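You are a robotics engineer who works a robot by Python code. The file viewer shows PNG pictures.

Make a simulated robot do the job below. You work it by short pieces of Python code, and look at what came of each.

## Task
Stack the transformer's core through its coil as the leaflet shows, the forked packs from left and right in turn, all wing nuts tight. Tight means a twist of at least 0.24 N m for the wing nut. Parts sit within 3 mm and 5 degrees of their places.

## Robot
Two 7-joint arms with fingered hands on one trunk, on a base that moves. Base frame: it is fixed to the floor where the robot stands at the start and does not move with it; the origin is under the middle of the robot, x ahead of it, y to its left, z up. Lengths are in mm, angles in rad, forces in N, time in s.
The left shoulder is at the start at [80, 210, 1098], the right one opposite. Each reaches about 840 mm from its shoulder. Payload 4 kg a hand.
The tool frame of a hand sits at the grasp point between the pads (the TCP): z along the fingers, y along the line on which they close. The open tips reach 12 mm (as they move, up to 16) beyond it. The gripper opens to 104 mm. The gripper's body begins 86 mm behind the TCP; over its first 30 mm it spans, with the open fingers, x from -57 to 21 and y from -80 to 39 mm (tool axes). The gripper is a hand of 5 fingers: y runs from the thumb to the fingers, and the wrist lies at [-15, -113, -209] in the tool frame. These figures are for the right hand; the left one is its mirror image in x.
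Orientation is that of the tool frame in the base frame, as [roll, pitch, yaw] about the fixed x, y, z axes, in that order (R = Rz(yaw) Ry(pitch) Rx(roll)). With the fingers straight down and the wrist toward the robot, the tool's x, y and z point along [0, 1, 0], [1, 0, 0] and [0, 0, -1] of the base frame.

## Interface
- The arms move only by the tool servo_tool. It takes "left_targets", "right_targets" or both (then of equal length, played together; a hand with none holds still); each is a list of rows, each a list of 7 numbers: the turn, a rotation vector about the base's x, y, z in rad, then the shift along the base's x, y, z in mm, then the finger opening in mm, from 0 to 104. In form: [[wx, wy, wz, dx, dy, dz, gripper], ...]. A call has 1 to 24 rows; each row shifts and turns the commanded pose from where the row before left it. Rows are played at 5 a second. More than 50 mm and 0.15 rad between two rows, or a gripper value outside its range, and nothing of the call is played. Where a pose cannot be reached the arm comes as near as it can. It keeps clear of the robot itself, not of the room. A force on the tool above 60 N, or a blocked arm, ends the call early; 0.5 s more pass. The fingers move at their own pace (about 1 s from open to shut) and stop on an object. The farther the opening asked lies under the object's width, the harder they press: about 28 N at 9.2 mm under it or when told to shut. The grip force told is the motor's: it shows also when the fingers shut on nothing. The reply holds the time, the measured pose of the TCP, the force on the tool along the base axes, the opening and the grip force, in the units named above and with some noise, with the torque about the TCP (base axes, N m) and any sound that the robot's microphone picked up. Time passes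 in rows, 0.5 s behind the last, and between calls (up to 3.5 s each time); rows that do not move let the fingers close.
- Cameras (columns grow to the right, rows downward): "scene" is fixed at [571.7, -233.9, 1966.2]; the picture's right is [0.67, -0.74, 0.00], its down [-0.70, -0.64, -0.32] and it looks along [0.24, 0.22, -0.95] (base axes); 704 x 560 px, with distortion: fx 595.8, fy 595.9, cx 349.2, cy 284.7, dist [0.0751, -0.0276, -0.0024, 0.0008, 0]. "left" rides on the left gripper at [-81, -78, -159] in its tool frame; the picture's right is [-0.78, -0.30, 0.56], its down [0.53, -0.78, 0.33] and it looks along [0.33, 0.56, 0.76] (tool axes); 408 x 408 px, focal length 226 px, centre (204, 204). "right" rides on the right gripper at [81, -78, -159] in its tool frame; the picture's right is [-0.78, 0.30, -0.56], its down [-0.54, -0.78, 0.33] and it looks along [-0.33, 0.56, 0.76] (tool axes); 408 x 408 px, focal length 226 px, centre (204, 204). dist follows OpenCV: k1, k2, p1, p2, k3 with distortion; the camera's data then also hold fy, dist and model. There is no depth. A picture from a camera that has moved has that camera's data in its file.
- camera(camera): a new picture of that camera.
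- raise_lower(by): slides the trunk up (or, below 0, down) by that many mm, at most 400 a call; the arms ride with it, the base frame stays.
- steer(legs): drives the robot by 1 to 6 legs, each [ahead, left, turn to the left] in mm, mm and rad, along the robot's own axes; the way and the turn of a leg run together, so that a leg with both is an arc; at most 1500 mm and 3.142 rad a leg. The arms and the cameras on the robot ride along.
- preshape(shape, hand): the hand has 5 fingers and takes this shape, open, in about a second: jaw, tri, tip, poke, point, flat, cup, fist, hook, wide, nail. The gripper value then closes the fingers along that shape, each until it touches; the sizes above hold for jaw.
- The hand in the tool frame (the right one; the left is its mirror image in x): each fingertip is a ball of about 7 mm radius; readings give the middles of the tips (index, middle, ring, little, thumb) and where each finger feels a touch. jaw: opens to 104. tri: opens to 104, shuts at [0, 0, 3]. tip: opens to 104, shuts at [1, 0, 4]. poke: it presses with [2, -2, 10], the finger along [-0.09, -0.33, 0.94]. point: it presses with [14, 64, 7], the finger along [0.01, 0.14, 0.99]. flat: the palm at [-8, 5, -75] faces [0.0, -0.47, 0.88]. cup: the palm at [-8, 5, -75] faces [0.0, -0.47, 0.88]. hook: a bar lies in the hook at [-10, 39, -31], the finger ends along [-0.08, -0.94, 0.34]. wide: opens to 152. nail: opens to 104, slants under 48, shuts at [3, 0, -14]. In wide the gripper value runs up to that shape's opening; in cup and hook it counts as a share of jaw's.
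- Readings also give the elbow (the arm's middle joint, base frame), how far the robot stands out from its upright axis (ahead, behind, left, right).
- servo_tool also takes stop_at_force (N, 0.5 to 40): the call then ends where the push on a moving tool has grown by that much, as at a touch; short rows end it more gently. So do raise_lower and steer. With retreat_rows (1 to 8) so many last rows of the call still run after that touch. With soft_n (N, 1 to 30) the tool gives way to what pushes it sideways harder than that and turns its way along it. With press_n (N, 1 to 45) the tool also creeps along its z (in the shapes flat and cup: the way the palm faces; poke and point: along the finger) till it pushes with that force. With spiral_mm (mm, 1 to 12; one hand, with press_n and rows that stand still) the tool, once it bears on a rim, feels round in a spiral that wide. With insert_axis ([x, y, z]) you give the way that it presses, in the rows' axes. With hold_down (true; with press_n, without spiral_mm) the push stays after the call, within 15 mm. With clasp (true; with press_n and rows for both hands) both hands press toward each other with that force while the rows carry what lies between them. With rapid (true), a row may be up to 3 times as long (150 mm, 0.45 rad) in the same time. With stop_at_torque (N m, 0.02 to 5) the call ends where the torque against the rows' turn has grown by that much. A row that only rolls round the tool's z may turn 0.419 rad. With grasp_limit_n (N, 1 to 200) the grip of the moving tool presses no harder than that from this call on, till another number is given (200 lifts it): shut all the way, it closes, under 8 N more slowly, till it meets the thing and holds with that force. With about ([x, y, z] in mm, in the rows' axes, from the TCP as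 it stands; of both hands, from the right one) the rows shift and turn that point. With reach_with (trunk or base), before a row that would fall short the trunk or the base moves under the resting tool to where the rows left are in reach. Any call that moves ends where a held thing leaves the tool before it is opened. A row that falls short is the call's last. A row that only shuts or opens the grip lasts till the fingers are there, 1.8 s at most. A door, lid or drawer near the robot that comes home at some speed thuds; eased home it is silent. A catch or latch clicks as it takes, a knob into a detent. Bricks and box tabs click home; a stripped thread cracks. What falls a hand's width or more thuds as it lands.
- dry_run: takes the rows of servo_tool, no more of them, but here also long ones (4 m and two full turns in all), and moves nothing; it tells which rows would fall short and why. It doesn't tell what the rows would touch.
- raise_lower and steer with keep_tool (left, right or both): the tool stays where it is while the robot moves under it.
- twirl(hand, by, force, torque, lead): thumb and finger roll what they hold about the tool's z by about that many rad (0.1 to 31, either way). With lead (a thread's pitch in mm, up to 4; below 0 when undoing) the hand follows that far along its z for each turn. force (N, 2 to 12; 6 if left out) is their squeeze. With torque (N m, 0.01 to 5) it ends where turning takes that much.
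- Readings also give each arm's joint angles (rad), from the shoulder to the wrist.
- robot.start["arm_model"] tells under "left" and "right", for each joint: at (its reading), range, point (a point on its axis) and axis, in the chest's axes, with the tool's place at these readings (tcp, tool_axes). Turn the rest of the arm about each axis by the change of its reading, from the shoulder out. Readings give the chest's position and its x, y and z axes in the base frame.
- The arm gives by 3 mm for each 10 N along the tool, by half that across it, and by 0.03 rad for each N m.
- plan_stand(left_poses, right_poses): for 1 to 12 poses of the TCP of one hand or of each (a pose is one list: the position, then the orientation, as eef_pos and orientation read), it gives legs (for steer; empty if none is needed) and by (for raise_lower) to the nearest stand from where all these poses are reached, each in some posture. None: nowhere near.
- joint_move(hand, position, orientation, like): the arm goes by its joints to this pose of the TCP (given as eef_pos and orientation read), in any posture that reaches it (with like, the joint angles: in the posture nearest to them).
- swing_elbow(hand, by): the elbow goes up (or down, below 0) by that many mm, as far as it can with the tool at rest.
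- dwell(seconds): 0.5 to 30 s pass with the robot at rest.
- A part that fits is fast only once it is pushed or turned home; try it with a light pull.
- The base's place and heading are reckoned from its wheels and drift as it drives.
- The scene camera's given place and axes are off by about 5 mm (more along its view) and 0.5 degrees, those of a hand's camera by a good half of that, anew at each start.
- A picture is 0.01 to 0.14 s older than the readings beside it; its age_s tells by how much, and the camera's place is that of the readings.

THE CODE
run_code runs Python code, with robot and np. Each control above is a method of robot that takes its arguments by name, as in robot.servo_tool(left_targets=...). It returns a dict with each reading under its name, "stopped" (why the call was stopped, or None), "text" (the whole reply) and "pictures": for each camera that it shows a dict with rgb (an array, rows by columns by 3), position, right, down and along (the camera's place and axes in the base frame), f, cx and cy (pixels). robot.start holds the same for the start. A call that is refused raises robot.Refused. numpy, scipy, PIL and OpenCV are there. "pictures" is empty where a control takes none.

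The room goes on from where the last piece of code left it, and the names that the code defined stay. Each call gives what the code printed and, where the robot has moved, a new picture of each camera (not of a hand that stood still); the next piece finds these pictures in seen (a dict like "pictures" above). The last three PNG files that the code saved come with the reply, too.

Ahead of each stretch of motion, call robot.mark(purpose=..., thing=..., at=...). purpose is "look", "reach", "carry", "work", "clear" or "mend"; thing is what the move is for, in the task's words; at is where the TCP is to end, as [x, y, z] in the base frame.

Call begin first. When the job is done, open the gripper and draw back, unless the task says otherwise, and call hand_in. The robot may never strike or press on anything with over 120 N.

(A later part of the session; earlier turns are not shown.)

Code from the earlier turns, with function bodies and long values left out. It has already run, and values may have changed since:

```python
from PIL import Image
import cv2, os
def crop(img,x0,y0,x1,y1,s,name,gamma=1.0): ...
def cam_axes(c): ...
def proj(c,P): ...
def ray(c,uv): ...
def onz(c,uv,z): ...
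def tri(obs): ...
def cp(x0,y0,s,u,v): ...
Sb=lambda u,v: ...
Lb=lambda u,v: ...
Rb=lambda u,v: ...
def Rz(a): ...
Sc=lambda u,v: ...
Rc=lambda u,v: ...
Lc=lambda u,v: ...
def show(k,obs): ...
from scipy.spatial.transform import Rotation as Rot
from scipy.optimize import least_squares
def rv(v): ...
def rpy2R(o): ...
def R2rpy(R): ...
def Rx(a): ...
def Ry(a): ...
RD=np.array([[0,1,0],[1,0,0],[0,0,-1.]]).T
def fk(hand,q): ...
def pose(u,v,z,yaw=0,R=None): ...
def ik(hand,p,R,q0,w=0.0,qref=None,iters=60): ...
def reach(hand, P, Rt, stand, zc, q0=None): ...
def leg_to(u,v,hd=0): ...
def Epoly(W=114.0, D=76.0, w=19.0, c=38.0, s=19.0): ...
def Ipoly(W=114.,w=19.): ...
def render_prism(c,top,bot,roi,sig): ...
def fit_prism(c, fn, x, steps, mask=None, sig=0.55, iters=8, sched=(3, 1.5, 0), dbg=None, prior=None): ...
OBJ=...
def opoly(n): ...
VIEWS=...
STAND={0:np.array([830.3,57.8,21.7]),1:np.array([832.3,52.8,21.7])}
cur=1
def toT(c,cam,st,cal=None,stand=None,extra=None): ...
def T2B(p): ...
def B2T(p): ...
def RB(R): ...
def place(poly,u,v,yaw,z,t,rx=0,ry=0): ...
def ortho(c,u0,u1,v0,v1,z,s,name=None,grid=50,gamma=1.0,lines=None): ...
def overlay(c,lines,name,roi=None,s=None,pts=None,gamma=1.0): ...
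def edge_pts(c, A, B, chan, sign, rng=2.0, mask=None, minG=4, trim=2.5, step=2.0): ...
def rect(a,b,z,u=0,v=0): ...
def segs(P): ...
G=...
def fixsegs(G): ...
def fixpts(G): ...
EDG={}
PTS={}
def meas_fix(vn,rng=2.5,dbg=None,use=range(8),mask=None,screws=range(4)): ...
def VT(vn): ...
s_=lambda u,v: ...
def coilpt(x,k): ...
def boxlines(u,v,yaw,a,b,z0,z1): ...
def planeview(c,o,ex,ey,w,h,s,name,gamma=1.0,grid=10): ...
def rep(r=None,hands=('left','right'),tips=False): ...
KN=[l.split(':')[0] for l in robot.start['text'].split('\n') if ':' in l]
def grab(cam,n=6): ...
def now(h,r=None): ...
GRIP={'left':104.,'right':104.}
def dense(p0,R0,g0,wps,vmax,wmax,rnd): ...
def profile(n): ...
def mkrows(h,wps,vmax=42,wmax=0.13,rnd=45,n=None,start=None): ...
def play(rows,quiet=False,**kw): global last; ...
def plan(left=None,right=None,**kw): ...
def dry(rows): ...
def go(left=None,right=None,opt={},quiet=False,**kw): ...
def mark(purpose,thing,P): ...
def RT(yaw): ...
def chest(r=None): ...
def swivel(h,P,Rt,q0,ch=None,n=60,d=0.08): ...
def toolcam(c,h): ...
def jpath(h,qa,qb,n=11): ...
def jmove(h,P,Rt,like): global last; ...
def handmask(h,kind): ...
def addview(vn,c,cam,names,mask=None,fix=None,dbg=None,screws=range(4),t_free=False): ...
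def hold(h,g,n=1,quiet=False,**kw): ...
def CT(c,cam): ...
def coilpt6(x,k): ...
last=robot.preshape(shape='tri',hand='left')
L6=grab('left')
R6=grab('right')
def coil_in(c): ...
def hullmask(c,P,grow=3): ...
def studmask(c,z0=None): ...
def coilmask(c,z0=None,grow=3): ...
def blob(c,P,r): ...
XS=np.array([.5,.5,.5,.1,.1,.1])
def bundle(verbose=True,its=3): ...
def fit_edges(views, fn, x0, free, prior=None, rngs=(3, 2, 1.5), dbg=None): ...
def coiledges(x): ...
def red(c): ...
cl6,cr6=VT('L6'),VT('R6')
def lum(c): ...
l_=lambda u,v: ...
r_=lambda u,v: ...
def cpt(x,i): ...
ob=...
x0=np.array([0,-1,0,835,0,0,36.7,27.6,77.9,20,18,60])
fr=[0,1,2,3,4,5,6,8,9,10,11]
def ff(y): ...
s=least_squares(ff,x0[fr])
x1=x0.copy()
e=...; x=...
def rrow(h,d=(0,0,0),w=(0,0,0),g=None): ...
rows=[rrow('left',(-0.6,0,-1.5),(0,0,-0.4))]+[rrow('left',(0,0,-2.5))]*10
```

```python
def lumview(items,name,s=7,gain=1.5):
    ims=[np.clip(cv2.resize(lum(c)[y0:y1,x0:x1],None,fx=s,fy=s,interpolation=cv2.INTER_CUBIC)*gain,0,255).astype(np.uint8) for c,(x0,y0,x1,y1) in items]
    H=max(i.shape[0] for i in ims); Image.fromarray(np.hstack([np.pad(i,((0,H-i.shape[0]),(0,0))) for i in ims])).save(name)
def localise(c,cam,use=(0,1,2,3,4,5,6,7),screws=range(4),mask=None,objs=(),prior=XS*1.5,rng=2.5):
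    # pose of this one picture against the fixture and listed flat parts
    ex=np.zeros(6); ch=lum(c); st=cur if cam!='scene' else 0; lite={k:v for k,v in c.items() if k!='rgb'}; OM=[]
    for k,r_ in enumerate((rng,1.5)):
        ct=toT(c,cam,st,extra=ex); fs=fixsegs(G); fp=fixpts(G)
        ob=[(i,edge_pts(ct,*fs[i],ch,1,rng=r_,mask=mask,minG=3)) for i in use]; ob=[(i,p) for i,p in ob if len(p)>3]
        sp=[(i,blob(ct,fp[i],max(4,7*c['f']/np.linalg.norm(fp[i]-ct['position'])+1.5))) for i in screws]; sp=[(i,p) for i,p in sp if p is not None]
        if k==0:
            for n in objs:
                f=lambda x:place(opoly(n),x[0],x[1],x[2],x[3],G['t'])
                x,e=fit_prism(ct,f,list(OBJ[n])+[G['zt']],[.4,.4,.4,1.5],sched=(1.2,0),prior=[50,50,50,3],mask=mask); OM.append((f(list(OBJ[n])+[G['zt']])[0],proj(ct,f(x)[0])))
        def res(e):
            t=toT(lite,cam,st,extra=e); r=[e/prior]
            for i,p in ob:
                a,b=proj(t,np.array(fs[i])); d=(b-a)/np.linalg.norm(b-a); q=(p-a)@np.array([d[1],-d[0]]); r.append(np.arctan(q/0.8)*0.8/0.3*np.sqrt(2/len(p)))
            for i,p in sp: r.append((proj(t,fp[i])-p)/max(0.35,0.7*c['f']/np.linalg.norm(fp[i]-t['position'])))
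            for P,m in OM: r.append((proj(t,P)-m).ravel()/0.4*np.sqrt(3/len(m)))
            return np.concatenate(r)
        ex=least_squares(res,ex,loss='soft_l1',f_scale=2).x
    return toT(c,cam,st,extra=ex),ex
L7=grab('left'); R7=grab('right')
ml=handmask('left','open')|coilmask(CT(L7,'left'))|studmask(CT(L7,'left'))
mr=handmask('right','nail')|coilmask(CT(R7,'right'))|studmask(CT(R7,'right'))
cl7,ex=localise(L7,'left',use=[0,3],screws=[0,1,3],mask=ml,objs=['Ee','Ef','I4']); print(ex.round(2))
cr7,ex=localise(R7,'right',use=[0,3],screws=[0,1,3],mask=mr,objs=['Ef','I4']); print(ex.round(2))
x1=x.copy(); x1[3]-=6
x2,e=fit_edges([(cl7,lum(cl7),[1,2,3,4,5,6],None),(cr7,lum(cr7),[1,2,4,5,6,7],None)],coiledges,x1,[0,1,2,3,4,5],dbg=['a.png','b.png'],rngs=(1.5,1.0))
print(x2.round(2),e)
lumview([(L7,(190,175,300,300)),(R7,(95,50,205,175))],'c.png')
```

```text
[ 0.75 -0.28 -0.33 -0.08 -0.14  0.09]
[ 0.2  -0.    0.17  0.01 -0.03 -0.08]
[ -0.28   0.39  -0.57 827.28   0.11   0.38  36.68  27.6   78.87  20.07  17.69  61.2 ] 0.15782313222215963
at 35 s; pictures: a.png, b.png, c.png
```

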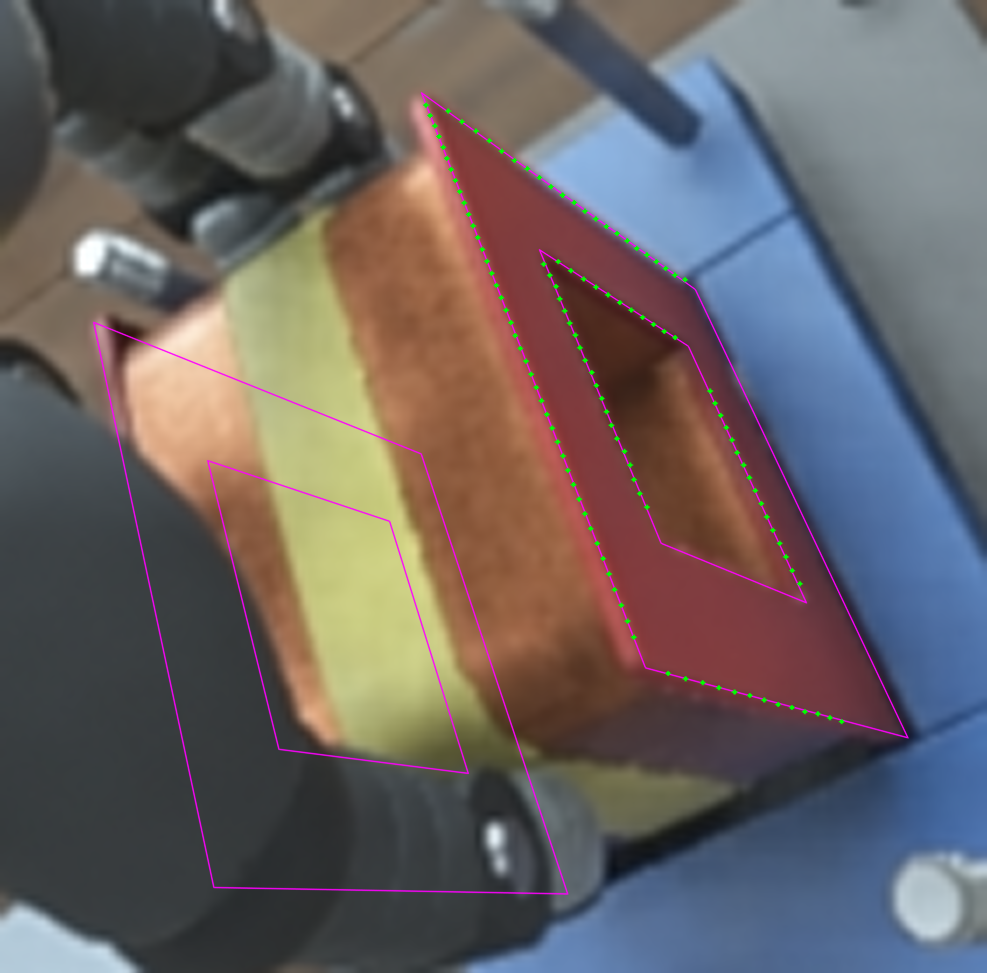

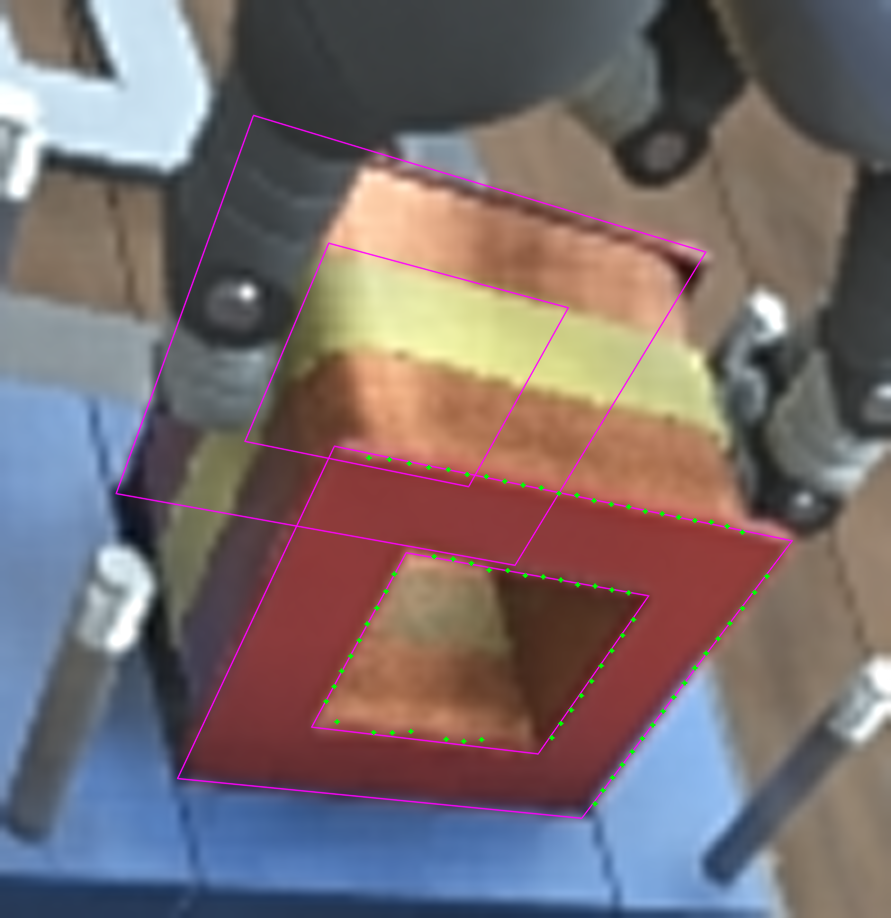

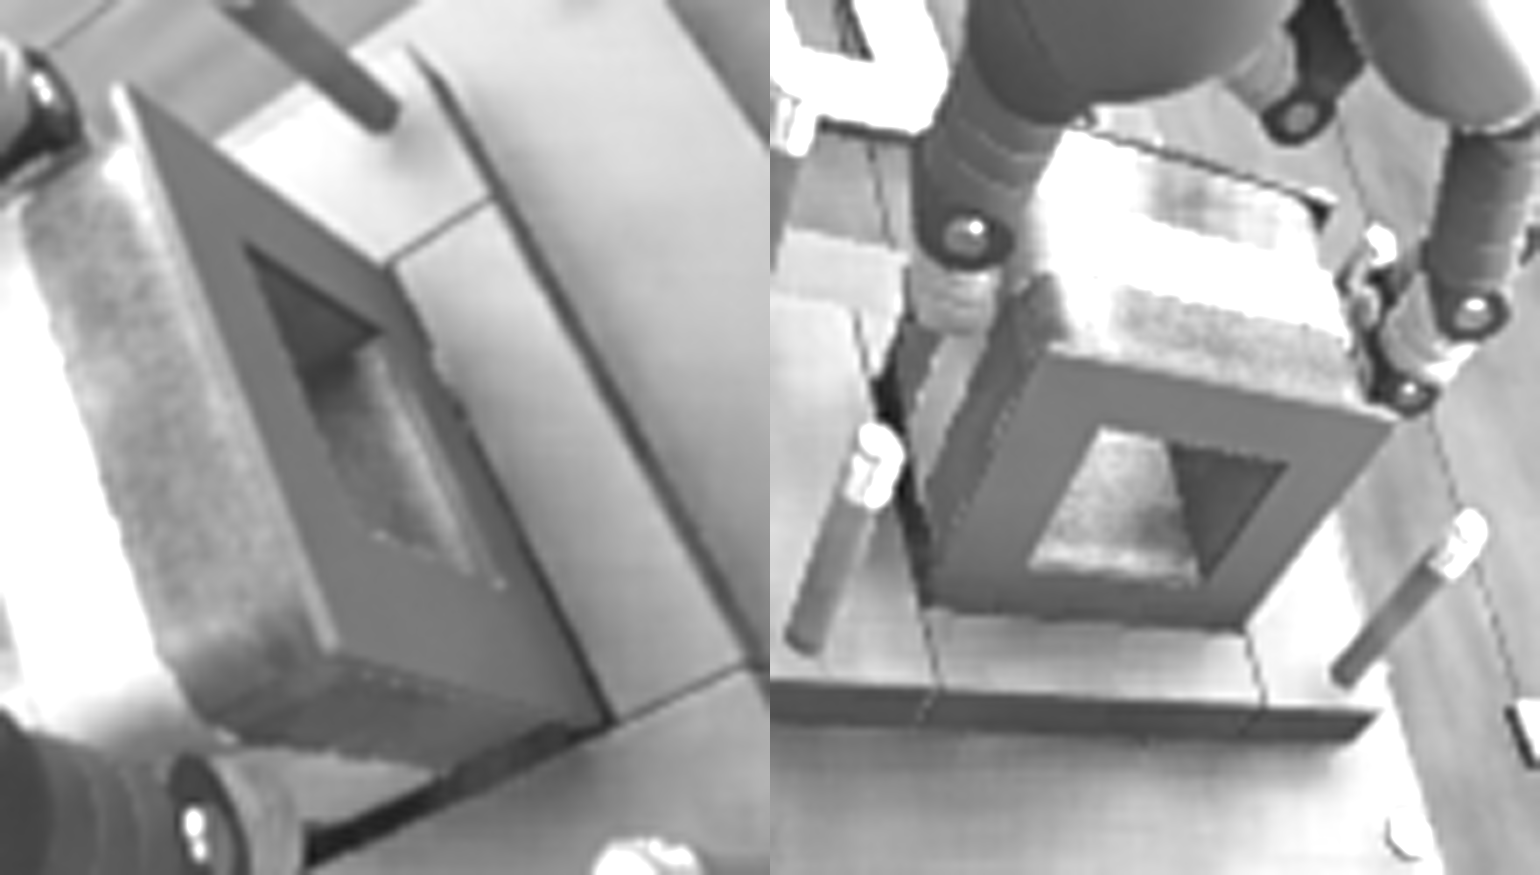

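```python
rows=[rrow('left',(0,-0.3,-1.0),(0,0,0.3))]+[rrow('left',(0,0,-2.0))]*10
play({'left':rows},stop_at_force=5); print(last['left_fingertips'])
```

```text
left T [ -0.5  -1.3 870.9] rpy [0.2 0.1 0.1] F [-1.8 -0.2 -6.1] M [0.01 0.05 0.04] w 70.8 gf 18.1 q [ 0.14  0.53 -1.28  1.61 -0.08 -1.5   1.16] elb [-214.  290. 1005.]
t 38.1 chest z 1270.5 stopped: stopped in row 11 (left hand): the force on the tool changed by as much as was asked; the commanded pose now lies on the row's line, as far along as the tool got ['left_touch: [[-9.6, 37.4, 4.3], [7.4, 37.0, 4.4], -, -, [0.0, -36.6, 2.9]]', "left joints allow a turn about the tool's z of: [3.84, -1.047]", "stopped in row 11 (left hand): the force on the tool changed by as much as was asked; the commanded pose now lies on the row's line, as far along as the tool got"]
[[-7.9, 42.9, 3.7], [7.9, 41.6, 3.7], [25.6, -3.6, -65.5], [36.5, -5.2, -71.4], [-0.5, -42.5, 2.7]]
at 38 s; pictures: scene, left
```

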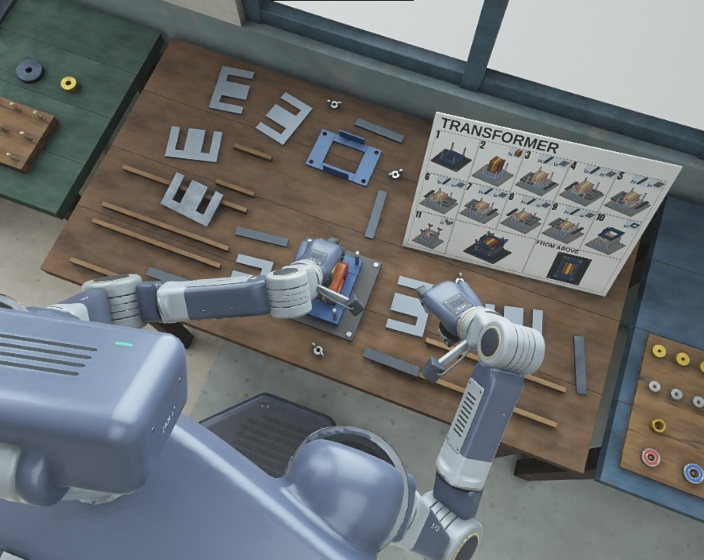

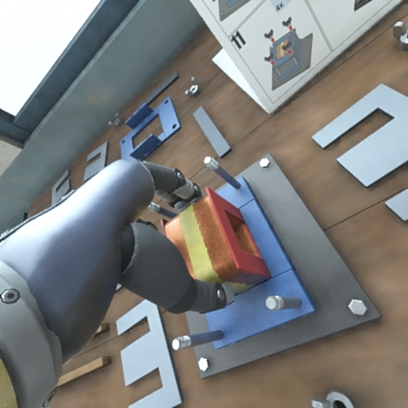

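```python
mark('clear','coil',[20,40,935])
play({'left':[rrow('left',(0.3,0,-1.2)),rrow('left'),rrow('left',g=78),rrow('left',g=86)]},quiet=True)
go(left=[([0,0,925],None,None),([25,50,935],RT(3),None)],vmax=30,rnd=20)
last=robot.preshape(shape='tip',hand='left'); GRIP['left']=104; rep(hands=['left'],tips=True)
L8=grab('left'); R8=grab('right')
cr8,ex=localise(R8,'right',use=[0,3],screws=[0,1,3],mask=mr,objs=['Ef','I4']); print(ex.round(2))
cl8,ex=localise(L8,'left',use=[0,3],screws=[0,1,3],mask=handmask('left','open')|coilmask(CT(L8,'left'))|studmask(CT(L8,'left')),objs=['Ef','I4']); print(ex.round(2))
x3,e=fit_edges([(cl8,lum(cl8),[1,2,3,5,6],None),(cr8,lum(cr8),[1,2,5,6,7],None)],coiledges,np.r_[0,0,0,811,0,0,x[6:]],[0,1,2,3,4,5],dbg=['a.png','b.png'],rngs=(1.5,1.0),prior=[3,3,2,3,1,1])
print(x3.round(2),e)
```

```text
left T [ 24.5  50.2 937.4] rpy [-0.   0.2  3.1] F [ 0.4 -0.1  0. ] M [ 0.01 -0.    0.  ] w 87.6 gf 0.1 q [ 0.26  0.61 -1.19  1.77  0.02 -1.64  1.02] elb [-207.  310. 1021.]
t 42.0 chest z 1271.8 stopped: None ["left joints allow a turn about the tool's z of: [4.014, -0.698]"]
left T [ 24.5  49.9 937.3] rpy [0.  0.1 3.1] F [-0.2 -0.3  0.2] M [ 0.01 -0.    0.  ] w 94.9 gf 0.0 q [ 0.25  0.61 -1.19  1.77  0.02 -1.64  1.03] elb [-203.  308. 1020.]
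   tips [[0.5, 55.8, 3.3], [9.3, -3.7, -44.5], [24.7, -6.8, -56.0], [36.4, -8.9, -62.0], [-0.3, -58.7, 0.9]]
t 42.9 chest z 1271.8 stopped: None []
[ 0.22  0.06 -0.21 -0.05 -0.05  0.05]
[ 0.38 -0.02 -0.32  0.07 -0.06  0.11]
[  0.8    1.75   0.38 812.36   1.75  -0.01  36.68  27.6   78.87  20.07  17.69  61.2 ] 0.28695519150359905
at 43 s; pictures: scene, left, a.png, b.png
```

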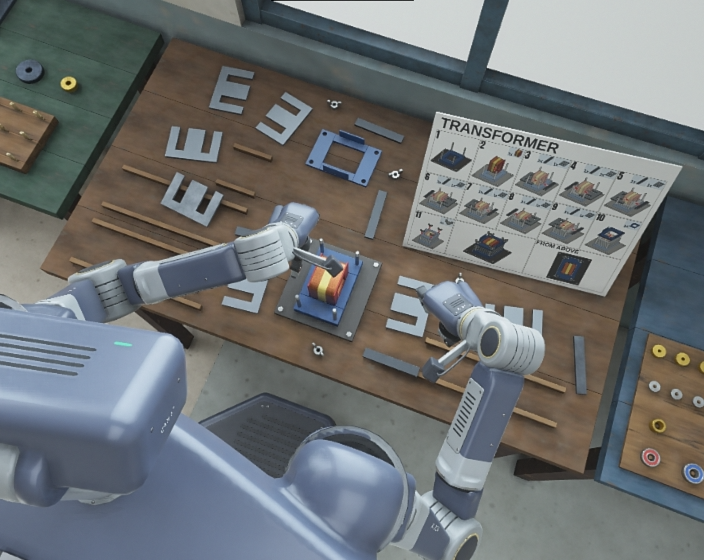

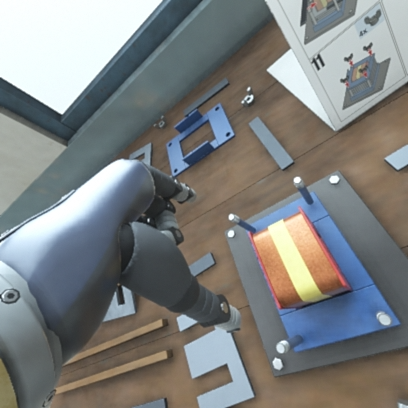

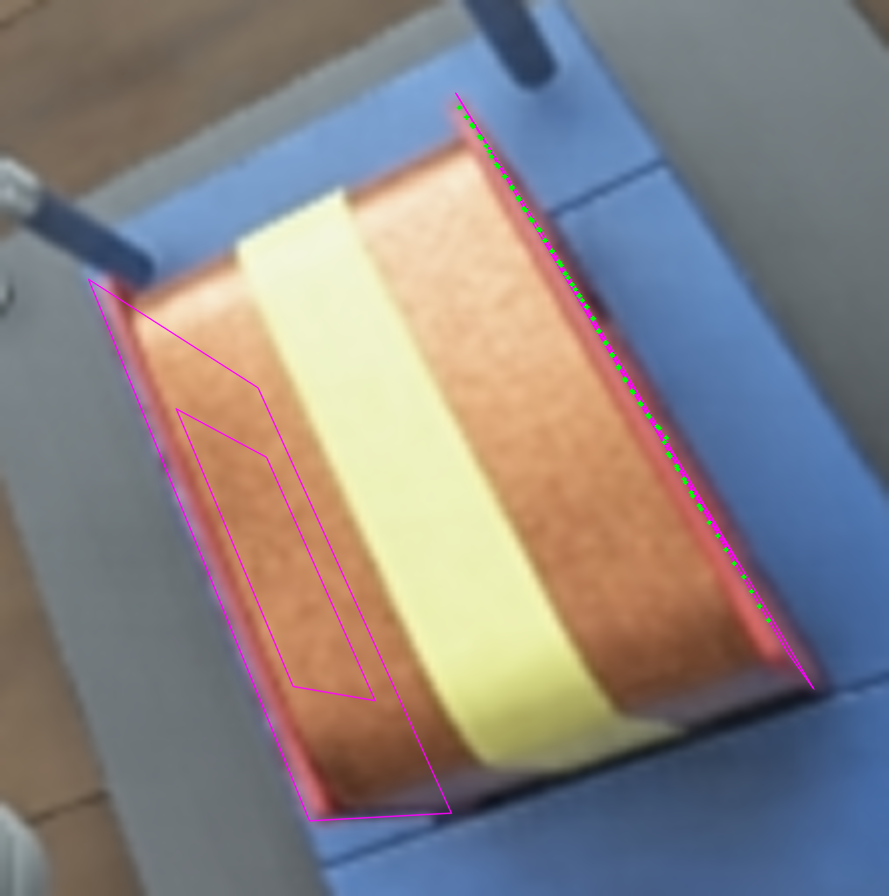

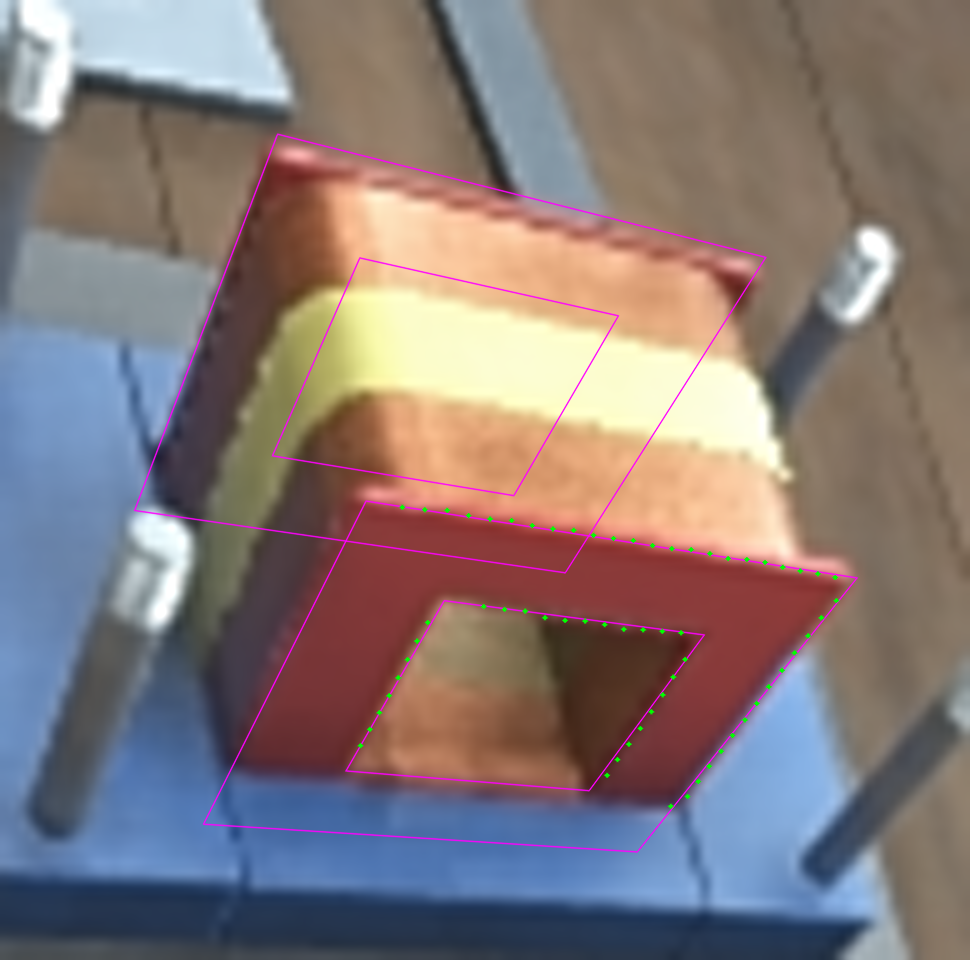

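```python
def fixchan(c,ct,A,B):
    n=np.cross(np.array(B)-np.array(A),[0,0,1.])
    return lum(c) if n@(ct['position']-np.array(A))/np.linalg.norm(n)>25 else np.asarray(c['rgb'],np.float32)[...,2]
def meas_fix(vn,rng=2.0,dbg=None,use=range(8),mask=None,screws=range(4)):
    c,cam,st,_=VIEWS[vn]; ct=VT(vn); allp=[]
    for i,(A,B) in enumerate(fixsegs(G)):
        if i not in use: continue
        p=edge_pts(ct,A,B,fixchan(c,ct,A,B),1,rng=rng,mask=mask); EDG[vn,i]=p; allp+=list(p)
    for i in screws:
        P=fixpts(G)[i]; p=blob(ct,P,max(4,7*c['f']/np.linalg.norm(P-ct['position'])+1.5))
        if p is not None: PTS[vn,i]=p; allp.append(p)
    if dbg: overlay(ct,[rect(G['hu'],G['hv'],G['zb']),rect(G['su'],G['sv'],G['zs'])],dbg,pts=allp)
for vn in('S0','L0','R0','R1','R3'): meas_fix(vn,rng=1.5,mask=studmask(VT(vn)),screws=[])
addview('L8',L8,'left',['I4'],mask=handmask('left','open')|coilmask(cl8)|studmask(cl8),fix=[0,1,3],screws=[0,1,2,3])
addview('R8',R8,'right',['Ef','Eg','I4'],mask=handmask('right','nail')|coilmask(cr8)|studmask(cr8),fix=[0,3],screws=[0,1,3])
bundle()
def HR(yaw,lean=0,pitch=0): return Rz(np.radians(yaw))@Rx(np.radians(lean))@Ry(np.radians(pitch))@RD
TIP=np.array([0,0,4.])
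def tcp(P,R): return np.array(P,float)-R@TIP
o=OBJ['I1']; print(o)
Rg=HR(o[2],10); Pg=np.r_[o[:2],G['zt']+7]+Rz(np.radians(o[2]))@[0,-46.5,0]
mark('reach','straight pack',tcp(Pg,Rg))
rows=plan(left=[(tcp(Pg+[0,0,95],Rg),Rg,40),(tcp(Pg+[0,0,18],Rg),Rg,30)],vmax=35); dry(rows); play(rows); print(last['left_fingertips'])
```

```text
L8 I4 [ 0.55 -0.53  0.06 -1.26  5.2 ] 5.1
R8 Ef [-0.14  0.1  -0.17 -0.72  5.2 ] 9.7
R8 Eg [-1.09 -0.28 -0.11  0.65  5.2 ] 9.1
R8 I4 [ 0.21  0.14 -0.33 -0.18  5.2 ] 6.0
scene [ 4.8  -5.88  1.75  0.34  0.07  0.2 ] +- [2.28 2.18 1.87 0.1  0.1  0.12]
left [ 1.07  0.48 -1.78  0.38  0.05  0.11] +- [1.1  0.93 1.47 0.08 0.08 0.09]
right [ 0.66 -0.84  2.08 -0.05  0.14 -0.13] +- [1.11 0.95 1.44 0.08 0.08 0.09]
stand 1 [834.67  55.35  21.66] [0.78 0.8  0.11] {'zt': (803.81, 1.7), 'zb': (828.61, 1.7)}
bad {('L3', 'p2'): 0.87}
[ 55.27185406 172.96575439   6.1610534 ]
7 rows; dry: every row is in reach
left fingertips at the last pose, as now bent (base frame): [[893.0, 222.0, 829.0], [840.0, 194.0, 879.0], [830.0, 205.0, 890.0], [824.0, 213.0, 899.0], [791.0, 167.0, 830.0]]
left T [ 58.5 126.6 831.1] rpy [ 9.8 -0.1  6.4] F [-0.6 -0.3  0.1] M [-0.04 -0.04 -0.01] w 29.7 gf 0.0 q [ 0.44  0.51 -1.32  1.5  -0.14 -1.39  0.96] elb [-239.  329. 1004.]
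t 45.2 chest z 1271.3 stopped: None ["left joints allow a turn about the tool's z of: [2.967, -2.094]"]
[[-1.2, 14.7, 1.6], [8.6, -3.3, -48.8], [24.2, -6.8, -56.6], [36.5, -8.3, -63.0], [-0.6, -16.5, 0.9]]
at 45 s; pictures: scene, left
```

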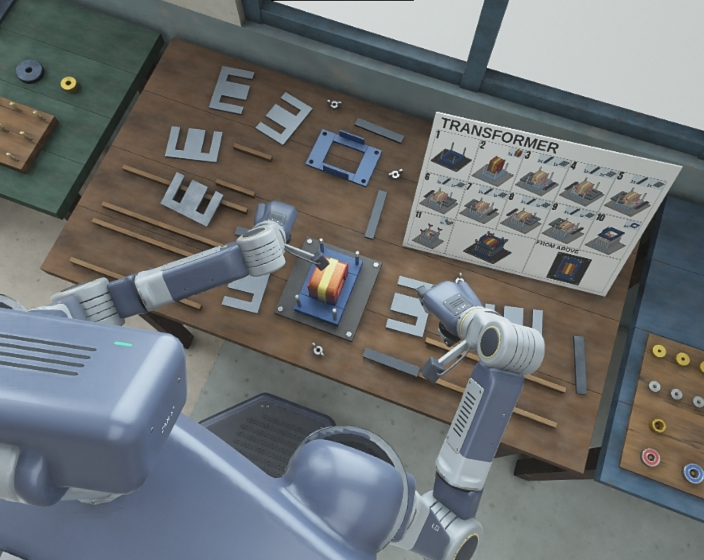

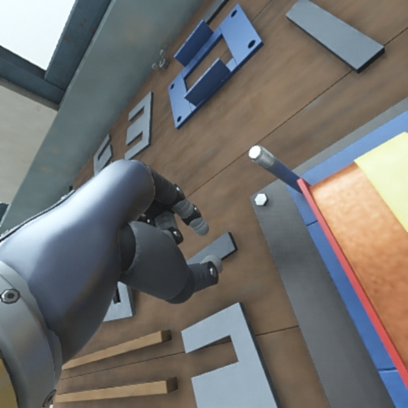

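```python
L9=grab('left'); R9=grab('right')
print(robot.dry_run(left_targets=[rrow('left')])['text'])
c9=CT(L9,'left'); P,Rt=now('left')
def circ(c,P,r=7):
    d=np.array(P)-c['position']; d/=np.linalg.norm(d); a=np.cross(d,[0.3,0.1,1]); a/=np.linalg.norm(a); b=np.cross(d,a)
    return np.array([P+r*(np.cos(t)*a+np.sin(t)*b) for t in np.linspace(0,2*np.pi,24,endpoint=False)])
def tipsT(h): P,Rt=now(h); return np.array(last[h+'_fingertips'])@Rt.T+P
tp=tipsT('left'); print(tp.round(1))
overlay(c9,[circ(c9,tp[0]),circ(c9,tp[4]),place(Ipoly(),*OBJ['I1'],G['zt'],G['t'])[0]],'a.png',roi=(140,170,270,320),gamma=0.7)
c=CT(R9,'right'); overlay(c,[circ(c,tp[0]),circ(c,tp[4]),circ(c,tp[1]),place(Ipoly(),*OBJ['I1'],G['zt'],G['t'])[0]],'b.png',roi=(105,0,215,110),gamma=0.7)
```

```text
every row is in reach
left fingertips at the last pose, as now bent (base frame): [[857.0, 201.0, 829.0], [840.0, 193.0, 881.0], [830.0, 205.0, 892.0], [825.0, 213.0, 900.0], [829.0, 186.0, 830.0]]
[[ 73.2 127.3 829.3]
 [ 55.1 126.4 880.6]
 [ 50.1 140.  891. ]
 [ 47.3 150.8 899.4]
 [ 42.1 124.3 830.1]]
at 45 s; pictures: scene, a.png, b.png
```

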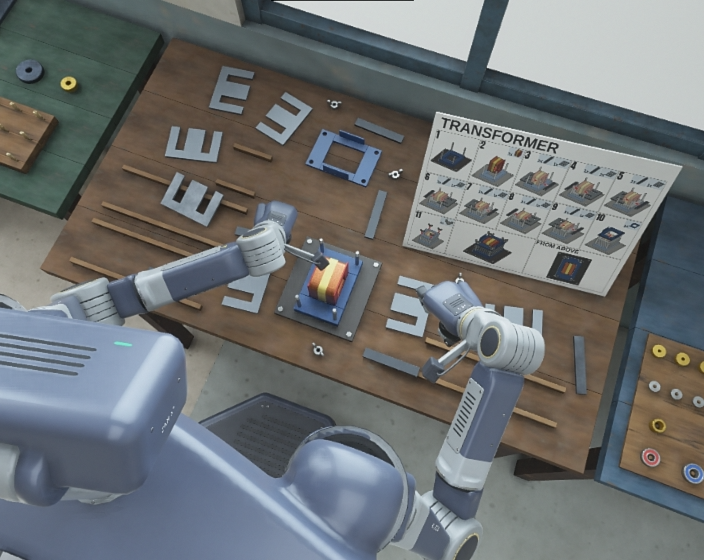

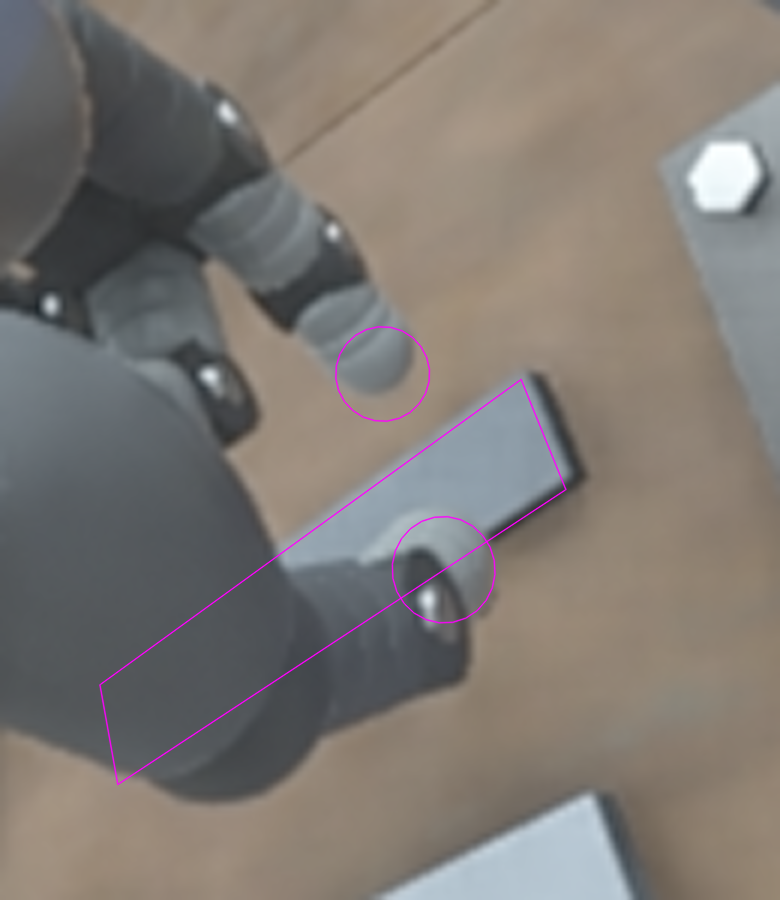

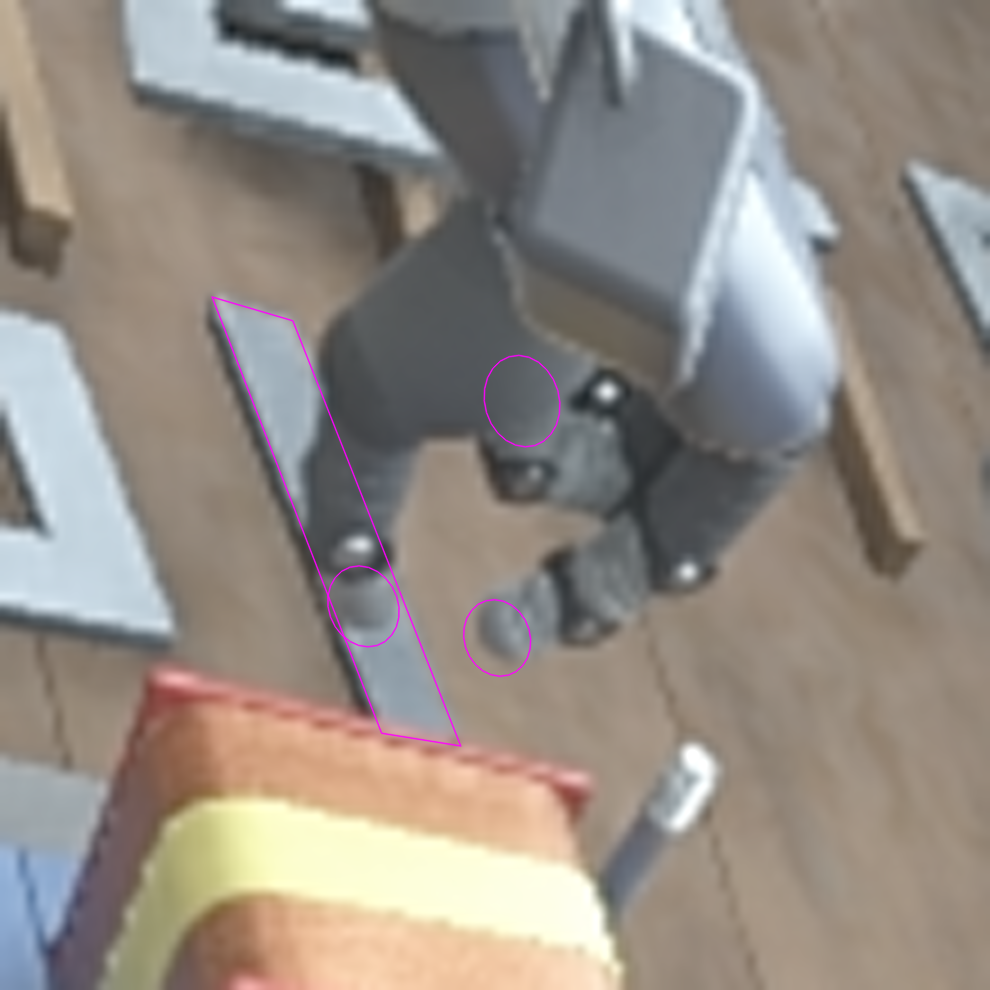

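```python
def handmask2(h):
    m=np.zeros((408,408),np.uint8)
    poly=[(0,408),(0,225),(63,200),(120,156),(148,158),(178,180),(197,203),(211,226),(208,238),(198,238),(176,212),(184,240),(178,246),(186,262),(199,262),(207,252),(218,254),(224,268),(219,285),(195,294),(178,306),(155,300),(121,284),(113,335),(83,375),(63,408)]
    cv2.fillPoly(m,[np.array(poly,np.int32)],1); m=m>0
    return m if h=='left' else m[:,::-1].copy()
def seeflat(ct,n,mask,x0=None,dbg=None,z=None):
    f=lambda x:place(opoly(n),x[0],x[1],x[2],G['zt'] if z is None else z,G['t']); x0=OBJ[n] if x0 is None else x0
    x,e=fit_prism(ct,f,x0,[.4,.4,.4],sched=(1.5,0),mask=mask,dbg=dbg,prior=[10,10,2]); print(n,'seen',x.round(2),'diff',(x-x0).round(2),round(e,1)); return x
o=seeflat(c9,'I1',handmask2('left'),dbg='a.png')
Rg=HR(o[2],10); Pg=np.r_[o[:2],G['zt']+7]+Rz(np.radians(o[2]))@[0,-47.5,0]
TIP=np.array([-0.7,-0.7,1.5])
go(left=[(tcp(Pg+[0,0,11],Rg),Rg,40)],vmax=8); print(last['left_fingertips'],tipsT('left').round(1),Pg)
```

```text
I1 seen [ 56.81 171.65   6.12] diff [ 1.54 -1.32 -0.04] 4.6
left T [ 64.3 125.3 823.4] rpy [ 9.8 -0.1  6.4] F [0.4 0.7 0.2] M [0.03 0.01 0.01] w 37.3 gf 0.1 q [ 0.42  0.51 -1.31  1.46 -0.14 -1.36  0.98] elb [-238.  326. 1005.]
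t 46.2 chest z 1271.2 stopped: None ["left joints allow a turn about the tool's z of: [2.793, -1.92]"]
[[-0.4, 27.1, 3.9], [8.8, -4.1, -47.1], [24.6, -6.4, -55.5], [36.0, -8.6, -62.0], [-0.1, -28.4, 2.9]] [[ 91.2 128.5 819.5]
 [ 60.1 125.5 871.3]
 [ 56.2 139.3 882.3]
 [ 52.9 149.1 890.6]
 [ 36.  122.5 820.5]] [ 61.8709997  124.41927454 810.80809241]
at 46 s; pictures: scene, left, a.png
```

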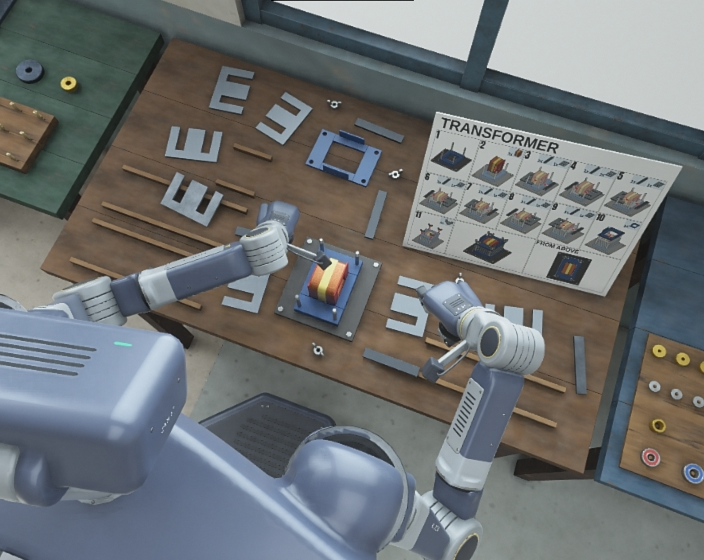

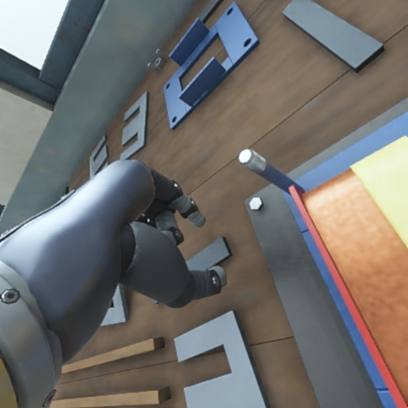

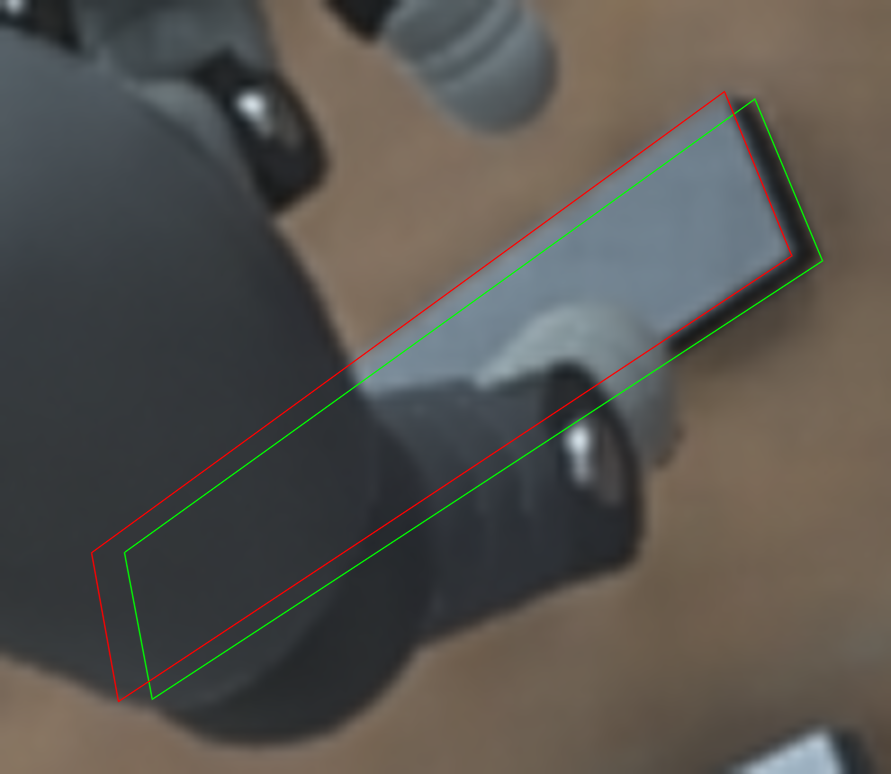

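```python
CMD={}
def sync(h): CMD[h]=now(h)
for h in('left','right'): sync(h)
LOG=[]
def play(rows,quiet=False,gain=0.4,**kw):
    global last
    n=len(next(iter(rows.values()))); k=int(np.ceil(n/24)); m=int(np.ceil(n/k)); Z=Rz(-np.radians(STAND[cur][2]))
    for i in range(0,n,m):
        last=robot.servo_tool(**{h+'_targets':r[i:i+m] for h,r in rows.items()},**kw); LOG.append((rows,kw,last['text']))
        for h,r in rows.items():
            GRIP[h]=r[i:i+m][-1][6]; p,R=CMD[h]
            for x in r[i:i+m]: p=p+Z@np.array(x[3:6]); R=rv(Z@np.array(x[:3]))@R
            pm,Rm=now(h); g=gain
            if last['stopped'] or 'press_n' in kw or 'soft_n' in kw or np.linalg.norm(pm-p)>6: g=1
            if not quiet and g<1: print('  track err',h,(pm-p).round(1),np.degrees(Rot.from_matrix(Rm@R.T).as_rotvec()).round(2))
            CMD[h]=(p+g*(pm-p),rv(g*Rot.from_matrix(Rm@R.T).as_rotvec())@R)
        if last['stopped']: break
    if not quiet: rep(hands=list(rows))
    return last
def mkrows(h,wps,vmax=42,wmax=0.13,rnd=45,n=None,start=None):
    p0,R0=start or CMD[h]; pts,s=dense(p0,R0,GRIP[h],wps,vmax,wmax,rnd)
    if n is None:
        n=1
        while profile(n).sum()<s[-1]: n+=1
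    v=profile(n); tt=np.cumsum(v)/v.sum()*s[-1]; rows=[]; pp,RR=p0,R0; Z=Rz(np.radians(STAND[cur][2]))
    for t in tt:
        i=min(np.searchsorted(s,t),len(s)-1); i=max(i,1); f=np.clip((t-s[i-1])/(s[i]-s[i-1]),0,1); a,b=pts[i-1],pts[i]
        p=a[0]+(b[0]-a[0])*f; R=rv(f*Rot.from_matrix(b[1]@a[1].T).as_rotvec())@a[1]; g=a[2]+(b[2]-a[2])*f
        rows.append([float(x) for x in np.r_[Z@Rot.from_matrix(R@RR.T).as_rotvec(),Z@(p-pp),np.clip(g,0,152)]]); pp,RR=p,R
    return rows
def rep(r=None,hands=('left','right'),tips=True):
    r=r or last; Z=Rz(-np.radians(STAND[cur][2]))
    for h in hands:
        p=B2T(r[h+'_eef_pos']); R=Z@rpy2R(r[h+'_orientation']); e=np.degrees(Rot.from_matrix(R@RD.T).as_euler('xyz'))
        print(h,'T',p.round(1),'rpy',e.round(1),'F',(Z@r[h+'_ft_force']).round(1),'M',(Z@r[h+'_moment']).round(2),'w',r[h+'_gripper_width'],'gf',r[h+'_gripper_force'],'q',np.round(r[h+'_joint angles'],2),'elb',B2T(r[h+'_elbow']).round(0))
        if tips: print('    tips',r[h+'_fingertips'][0],r[h+'_fingertips'][4],'mean F',(Z@r[h+'_mean force']).round(2) if h+'_mean force' in r else '')
    ex=[l for l in r['text'].split('\n') if not any(l.startswith(k) for k in KN) and 'joints allow' not in l and 'mean force' not in l]
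    print('  t',r['clock'],'chest z',r['chest position'][2],ex)
play({'left':[rrow('left',(-1.6,-0.6,-3))]+[rrow('left',(0,0,-1.5))]*9},stop_at_force=2.0); print(tipsT('left').round(1))
```

```text
left T [ 62.3 124.9 813.5] rpy [ 9.7 -0.1  6.4] F [0.5 0.1 1.1] M [-0.01  0.04  0.  ] w 40.8 gf 0.0 q [ 0.42  0.49 -1.32  1.44 -0.16 -1.34  0.99] elb [-242.  325. 1003.]
    tips [-0.4, 27.1, 3.9] [-0.1, -28.4, 2.9] mean F 
  t 48.6 chest z 1271.2 ['left_touch: [-, -, -, -, [-2.8, -31.7, 11.4]]', "stopped in row 9 (left hand): the force on the tool changed by as much as was asked; the commanded pose now lies on the row's line, as far along as the tool got"]
[[ 89.2 128.1 809.6]
 [ 58.1 125.1 861.4]
 [ 54.2 138.9 872.4]
 [ 50.9 148.7 880.7]
 [ 34.  122.1 810.6]]
at 49 s; pictures: scene, left
```

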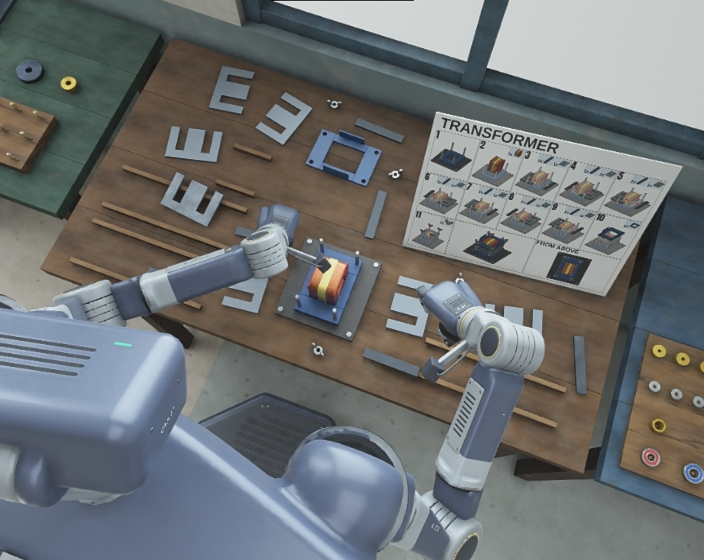

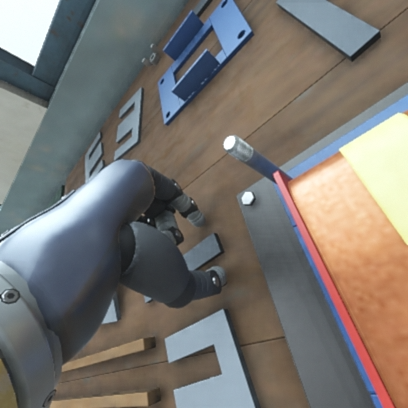

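```python
play({'left':[rrow('left',g=40)]*2+[rrow('left',g=5)]},press_n=3,grasp_limit_n=7); print(tipsT('left').round(1))
L10=grab('left'); crop(L10['rgb'],150,180,260,310,8,'a.png',0.7)
```

```text
left T [ 62.2 125.8 813.9] rpy [ 9.8 -0.4  6.3] F [1.3 0.3 4.1] M [ 0.   -0.05  0.  ] w 10.5 gf 5.5 q [ 0.42  0.49 -1.32  1.44 -0.16 -1.34  0.99] elb [-241.  327. 1000.]
    tips [0.6, 13.3, 5.1] [0.4, -14.8, 2.6] mean F [ 0.6  -0.08  2.81]
  t 49.9 chest z 1271.3 ['left_touch: [[-1.6, 11.8, 9.8], -, -, -, [-0.2, -9.8, 7.1]]']
[[ 75.3 128.7 809.1]
 [ 57.8 125.9 861.8]
 [ 53.9 139.7 872.7]
 [ 50.5 149.5 881.1]
 [ 47.4 125.  811.3]]
at 50 s; pictures: scene, left, a.png
```

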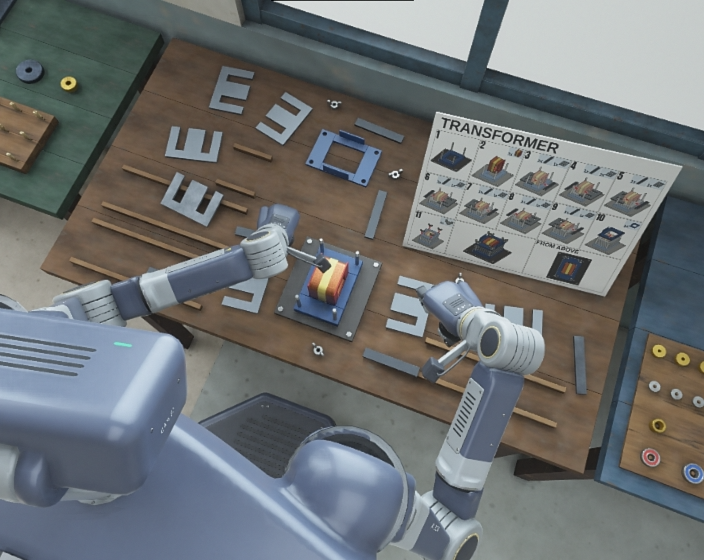

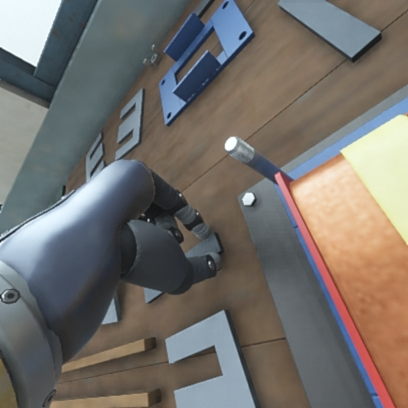

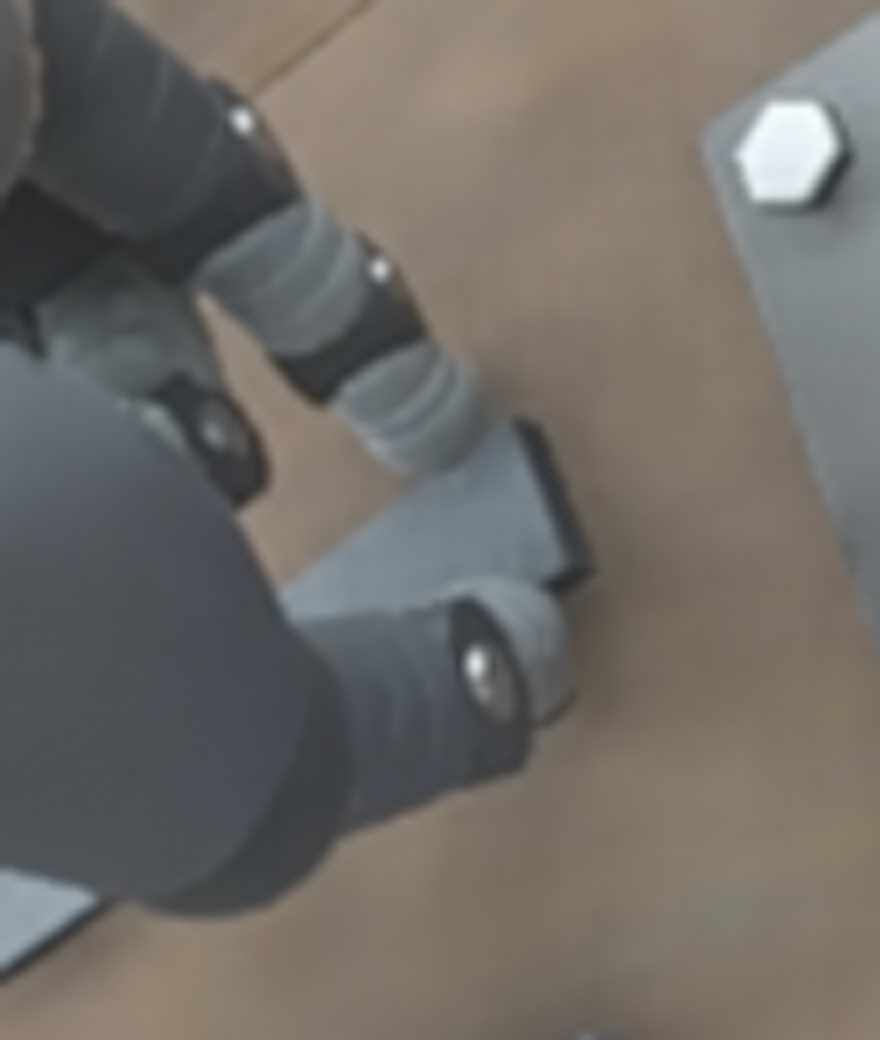

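```python
mark('carry','straight pack',[-47,-38,840])
play({'left':[rrow('left',g=0),rrow('left',g=0),rrow('left',(0,0,3),g=0),rrow('left',(0,0,4),g=0),rrow('left',(0,0,5),g=0),rrow('left',g=0),rrow('left',g=0)]},grasp_limit_n=14); print(tipsT('left').round(1))
L11=grab('left'); R11=grab('right'); crop(L11['rgb'],130,180,260,320,7,'a.png',0.7); crop(R11['rgb'],105,0,215,110,8,'b.png',0.7)
```

```text
left T [ 60.5 125.6 821.7] rpy [ 9.9 -0.1  6.4] F [ 0.2 -0.3  0.7] M [-0.01  0.   -0.01] w 0.3 gf 8.0 q [ 0.42  0.5  -1.31  1.46 -0.15 -1.36  0.97] elb [-239.  326. 1002.]
    tips [-2.0, 5.2, 4.5] [0.3, -7.6, 2.5] mean F [-1.19 -0.34  0.09]
  t 51.6 chest z 1271.2 ['stopped in row 7 (left hand): the held thing left the tool; the commanded pose is now the measured one']
[[ 65.9 125.  816.9]
 [ 56.4 124.7 870.1]
 [ 51.  139.4 881.1]
 [ 49.1 149.2 889. ]
 [ 52.9 125.5 819.3]]
at 52 s; pictures: scene, left, a.png, b.png
```

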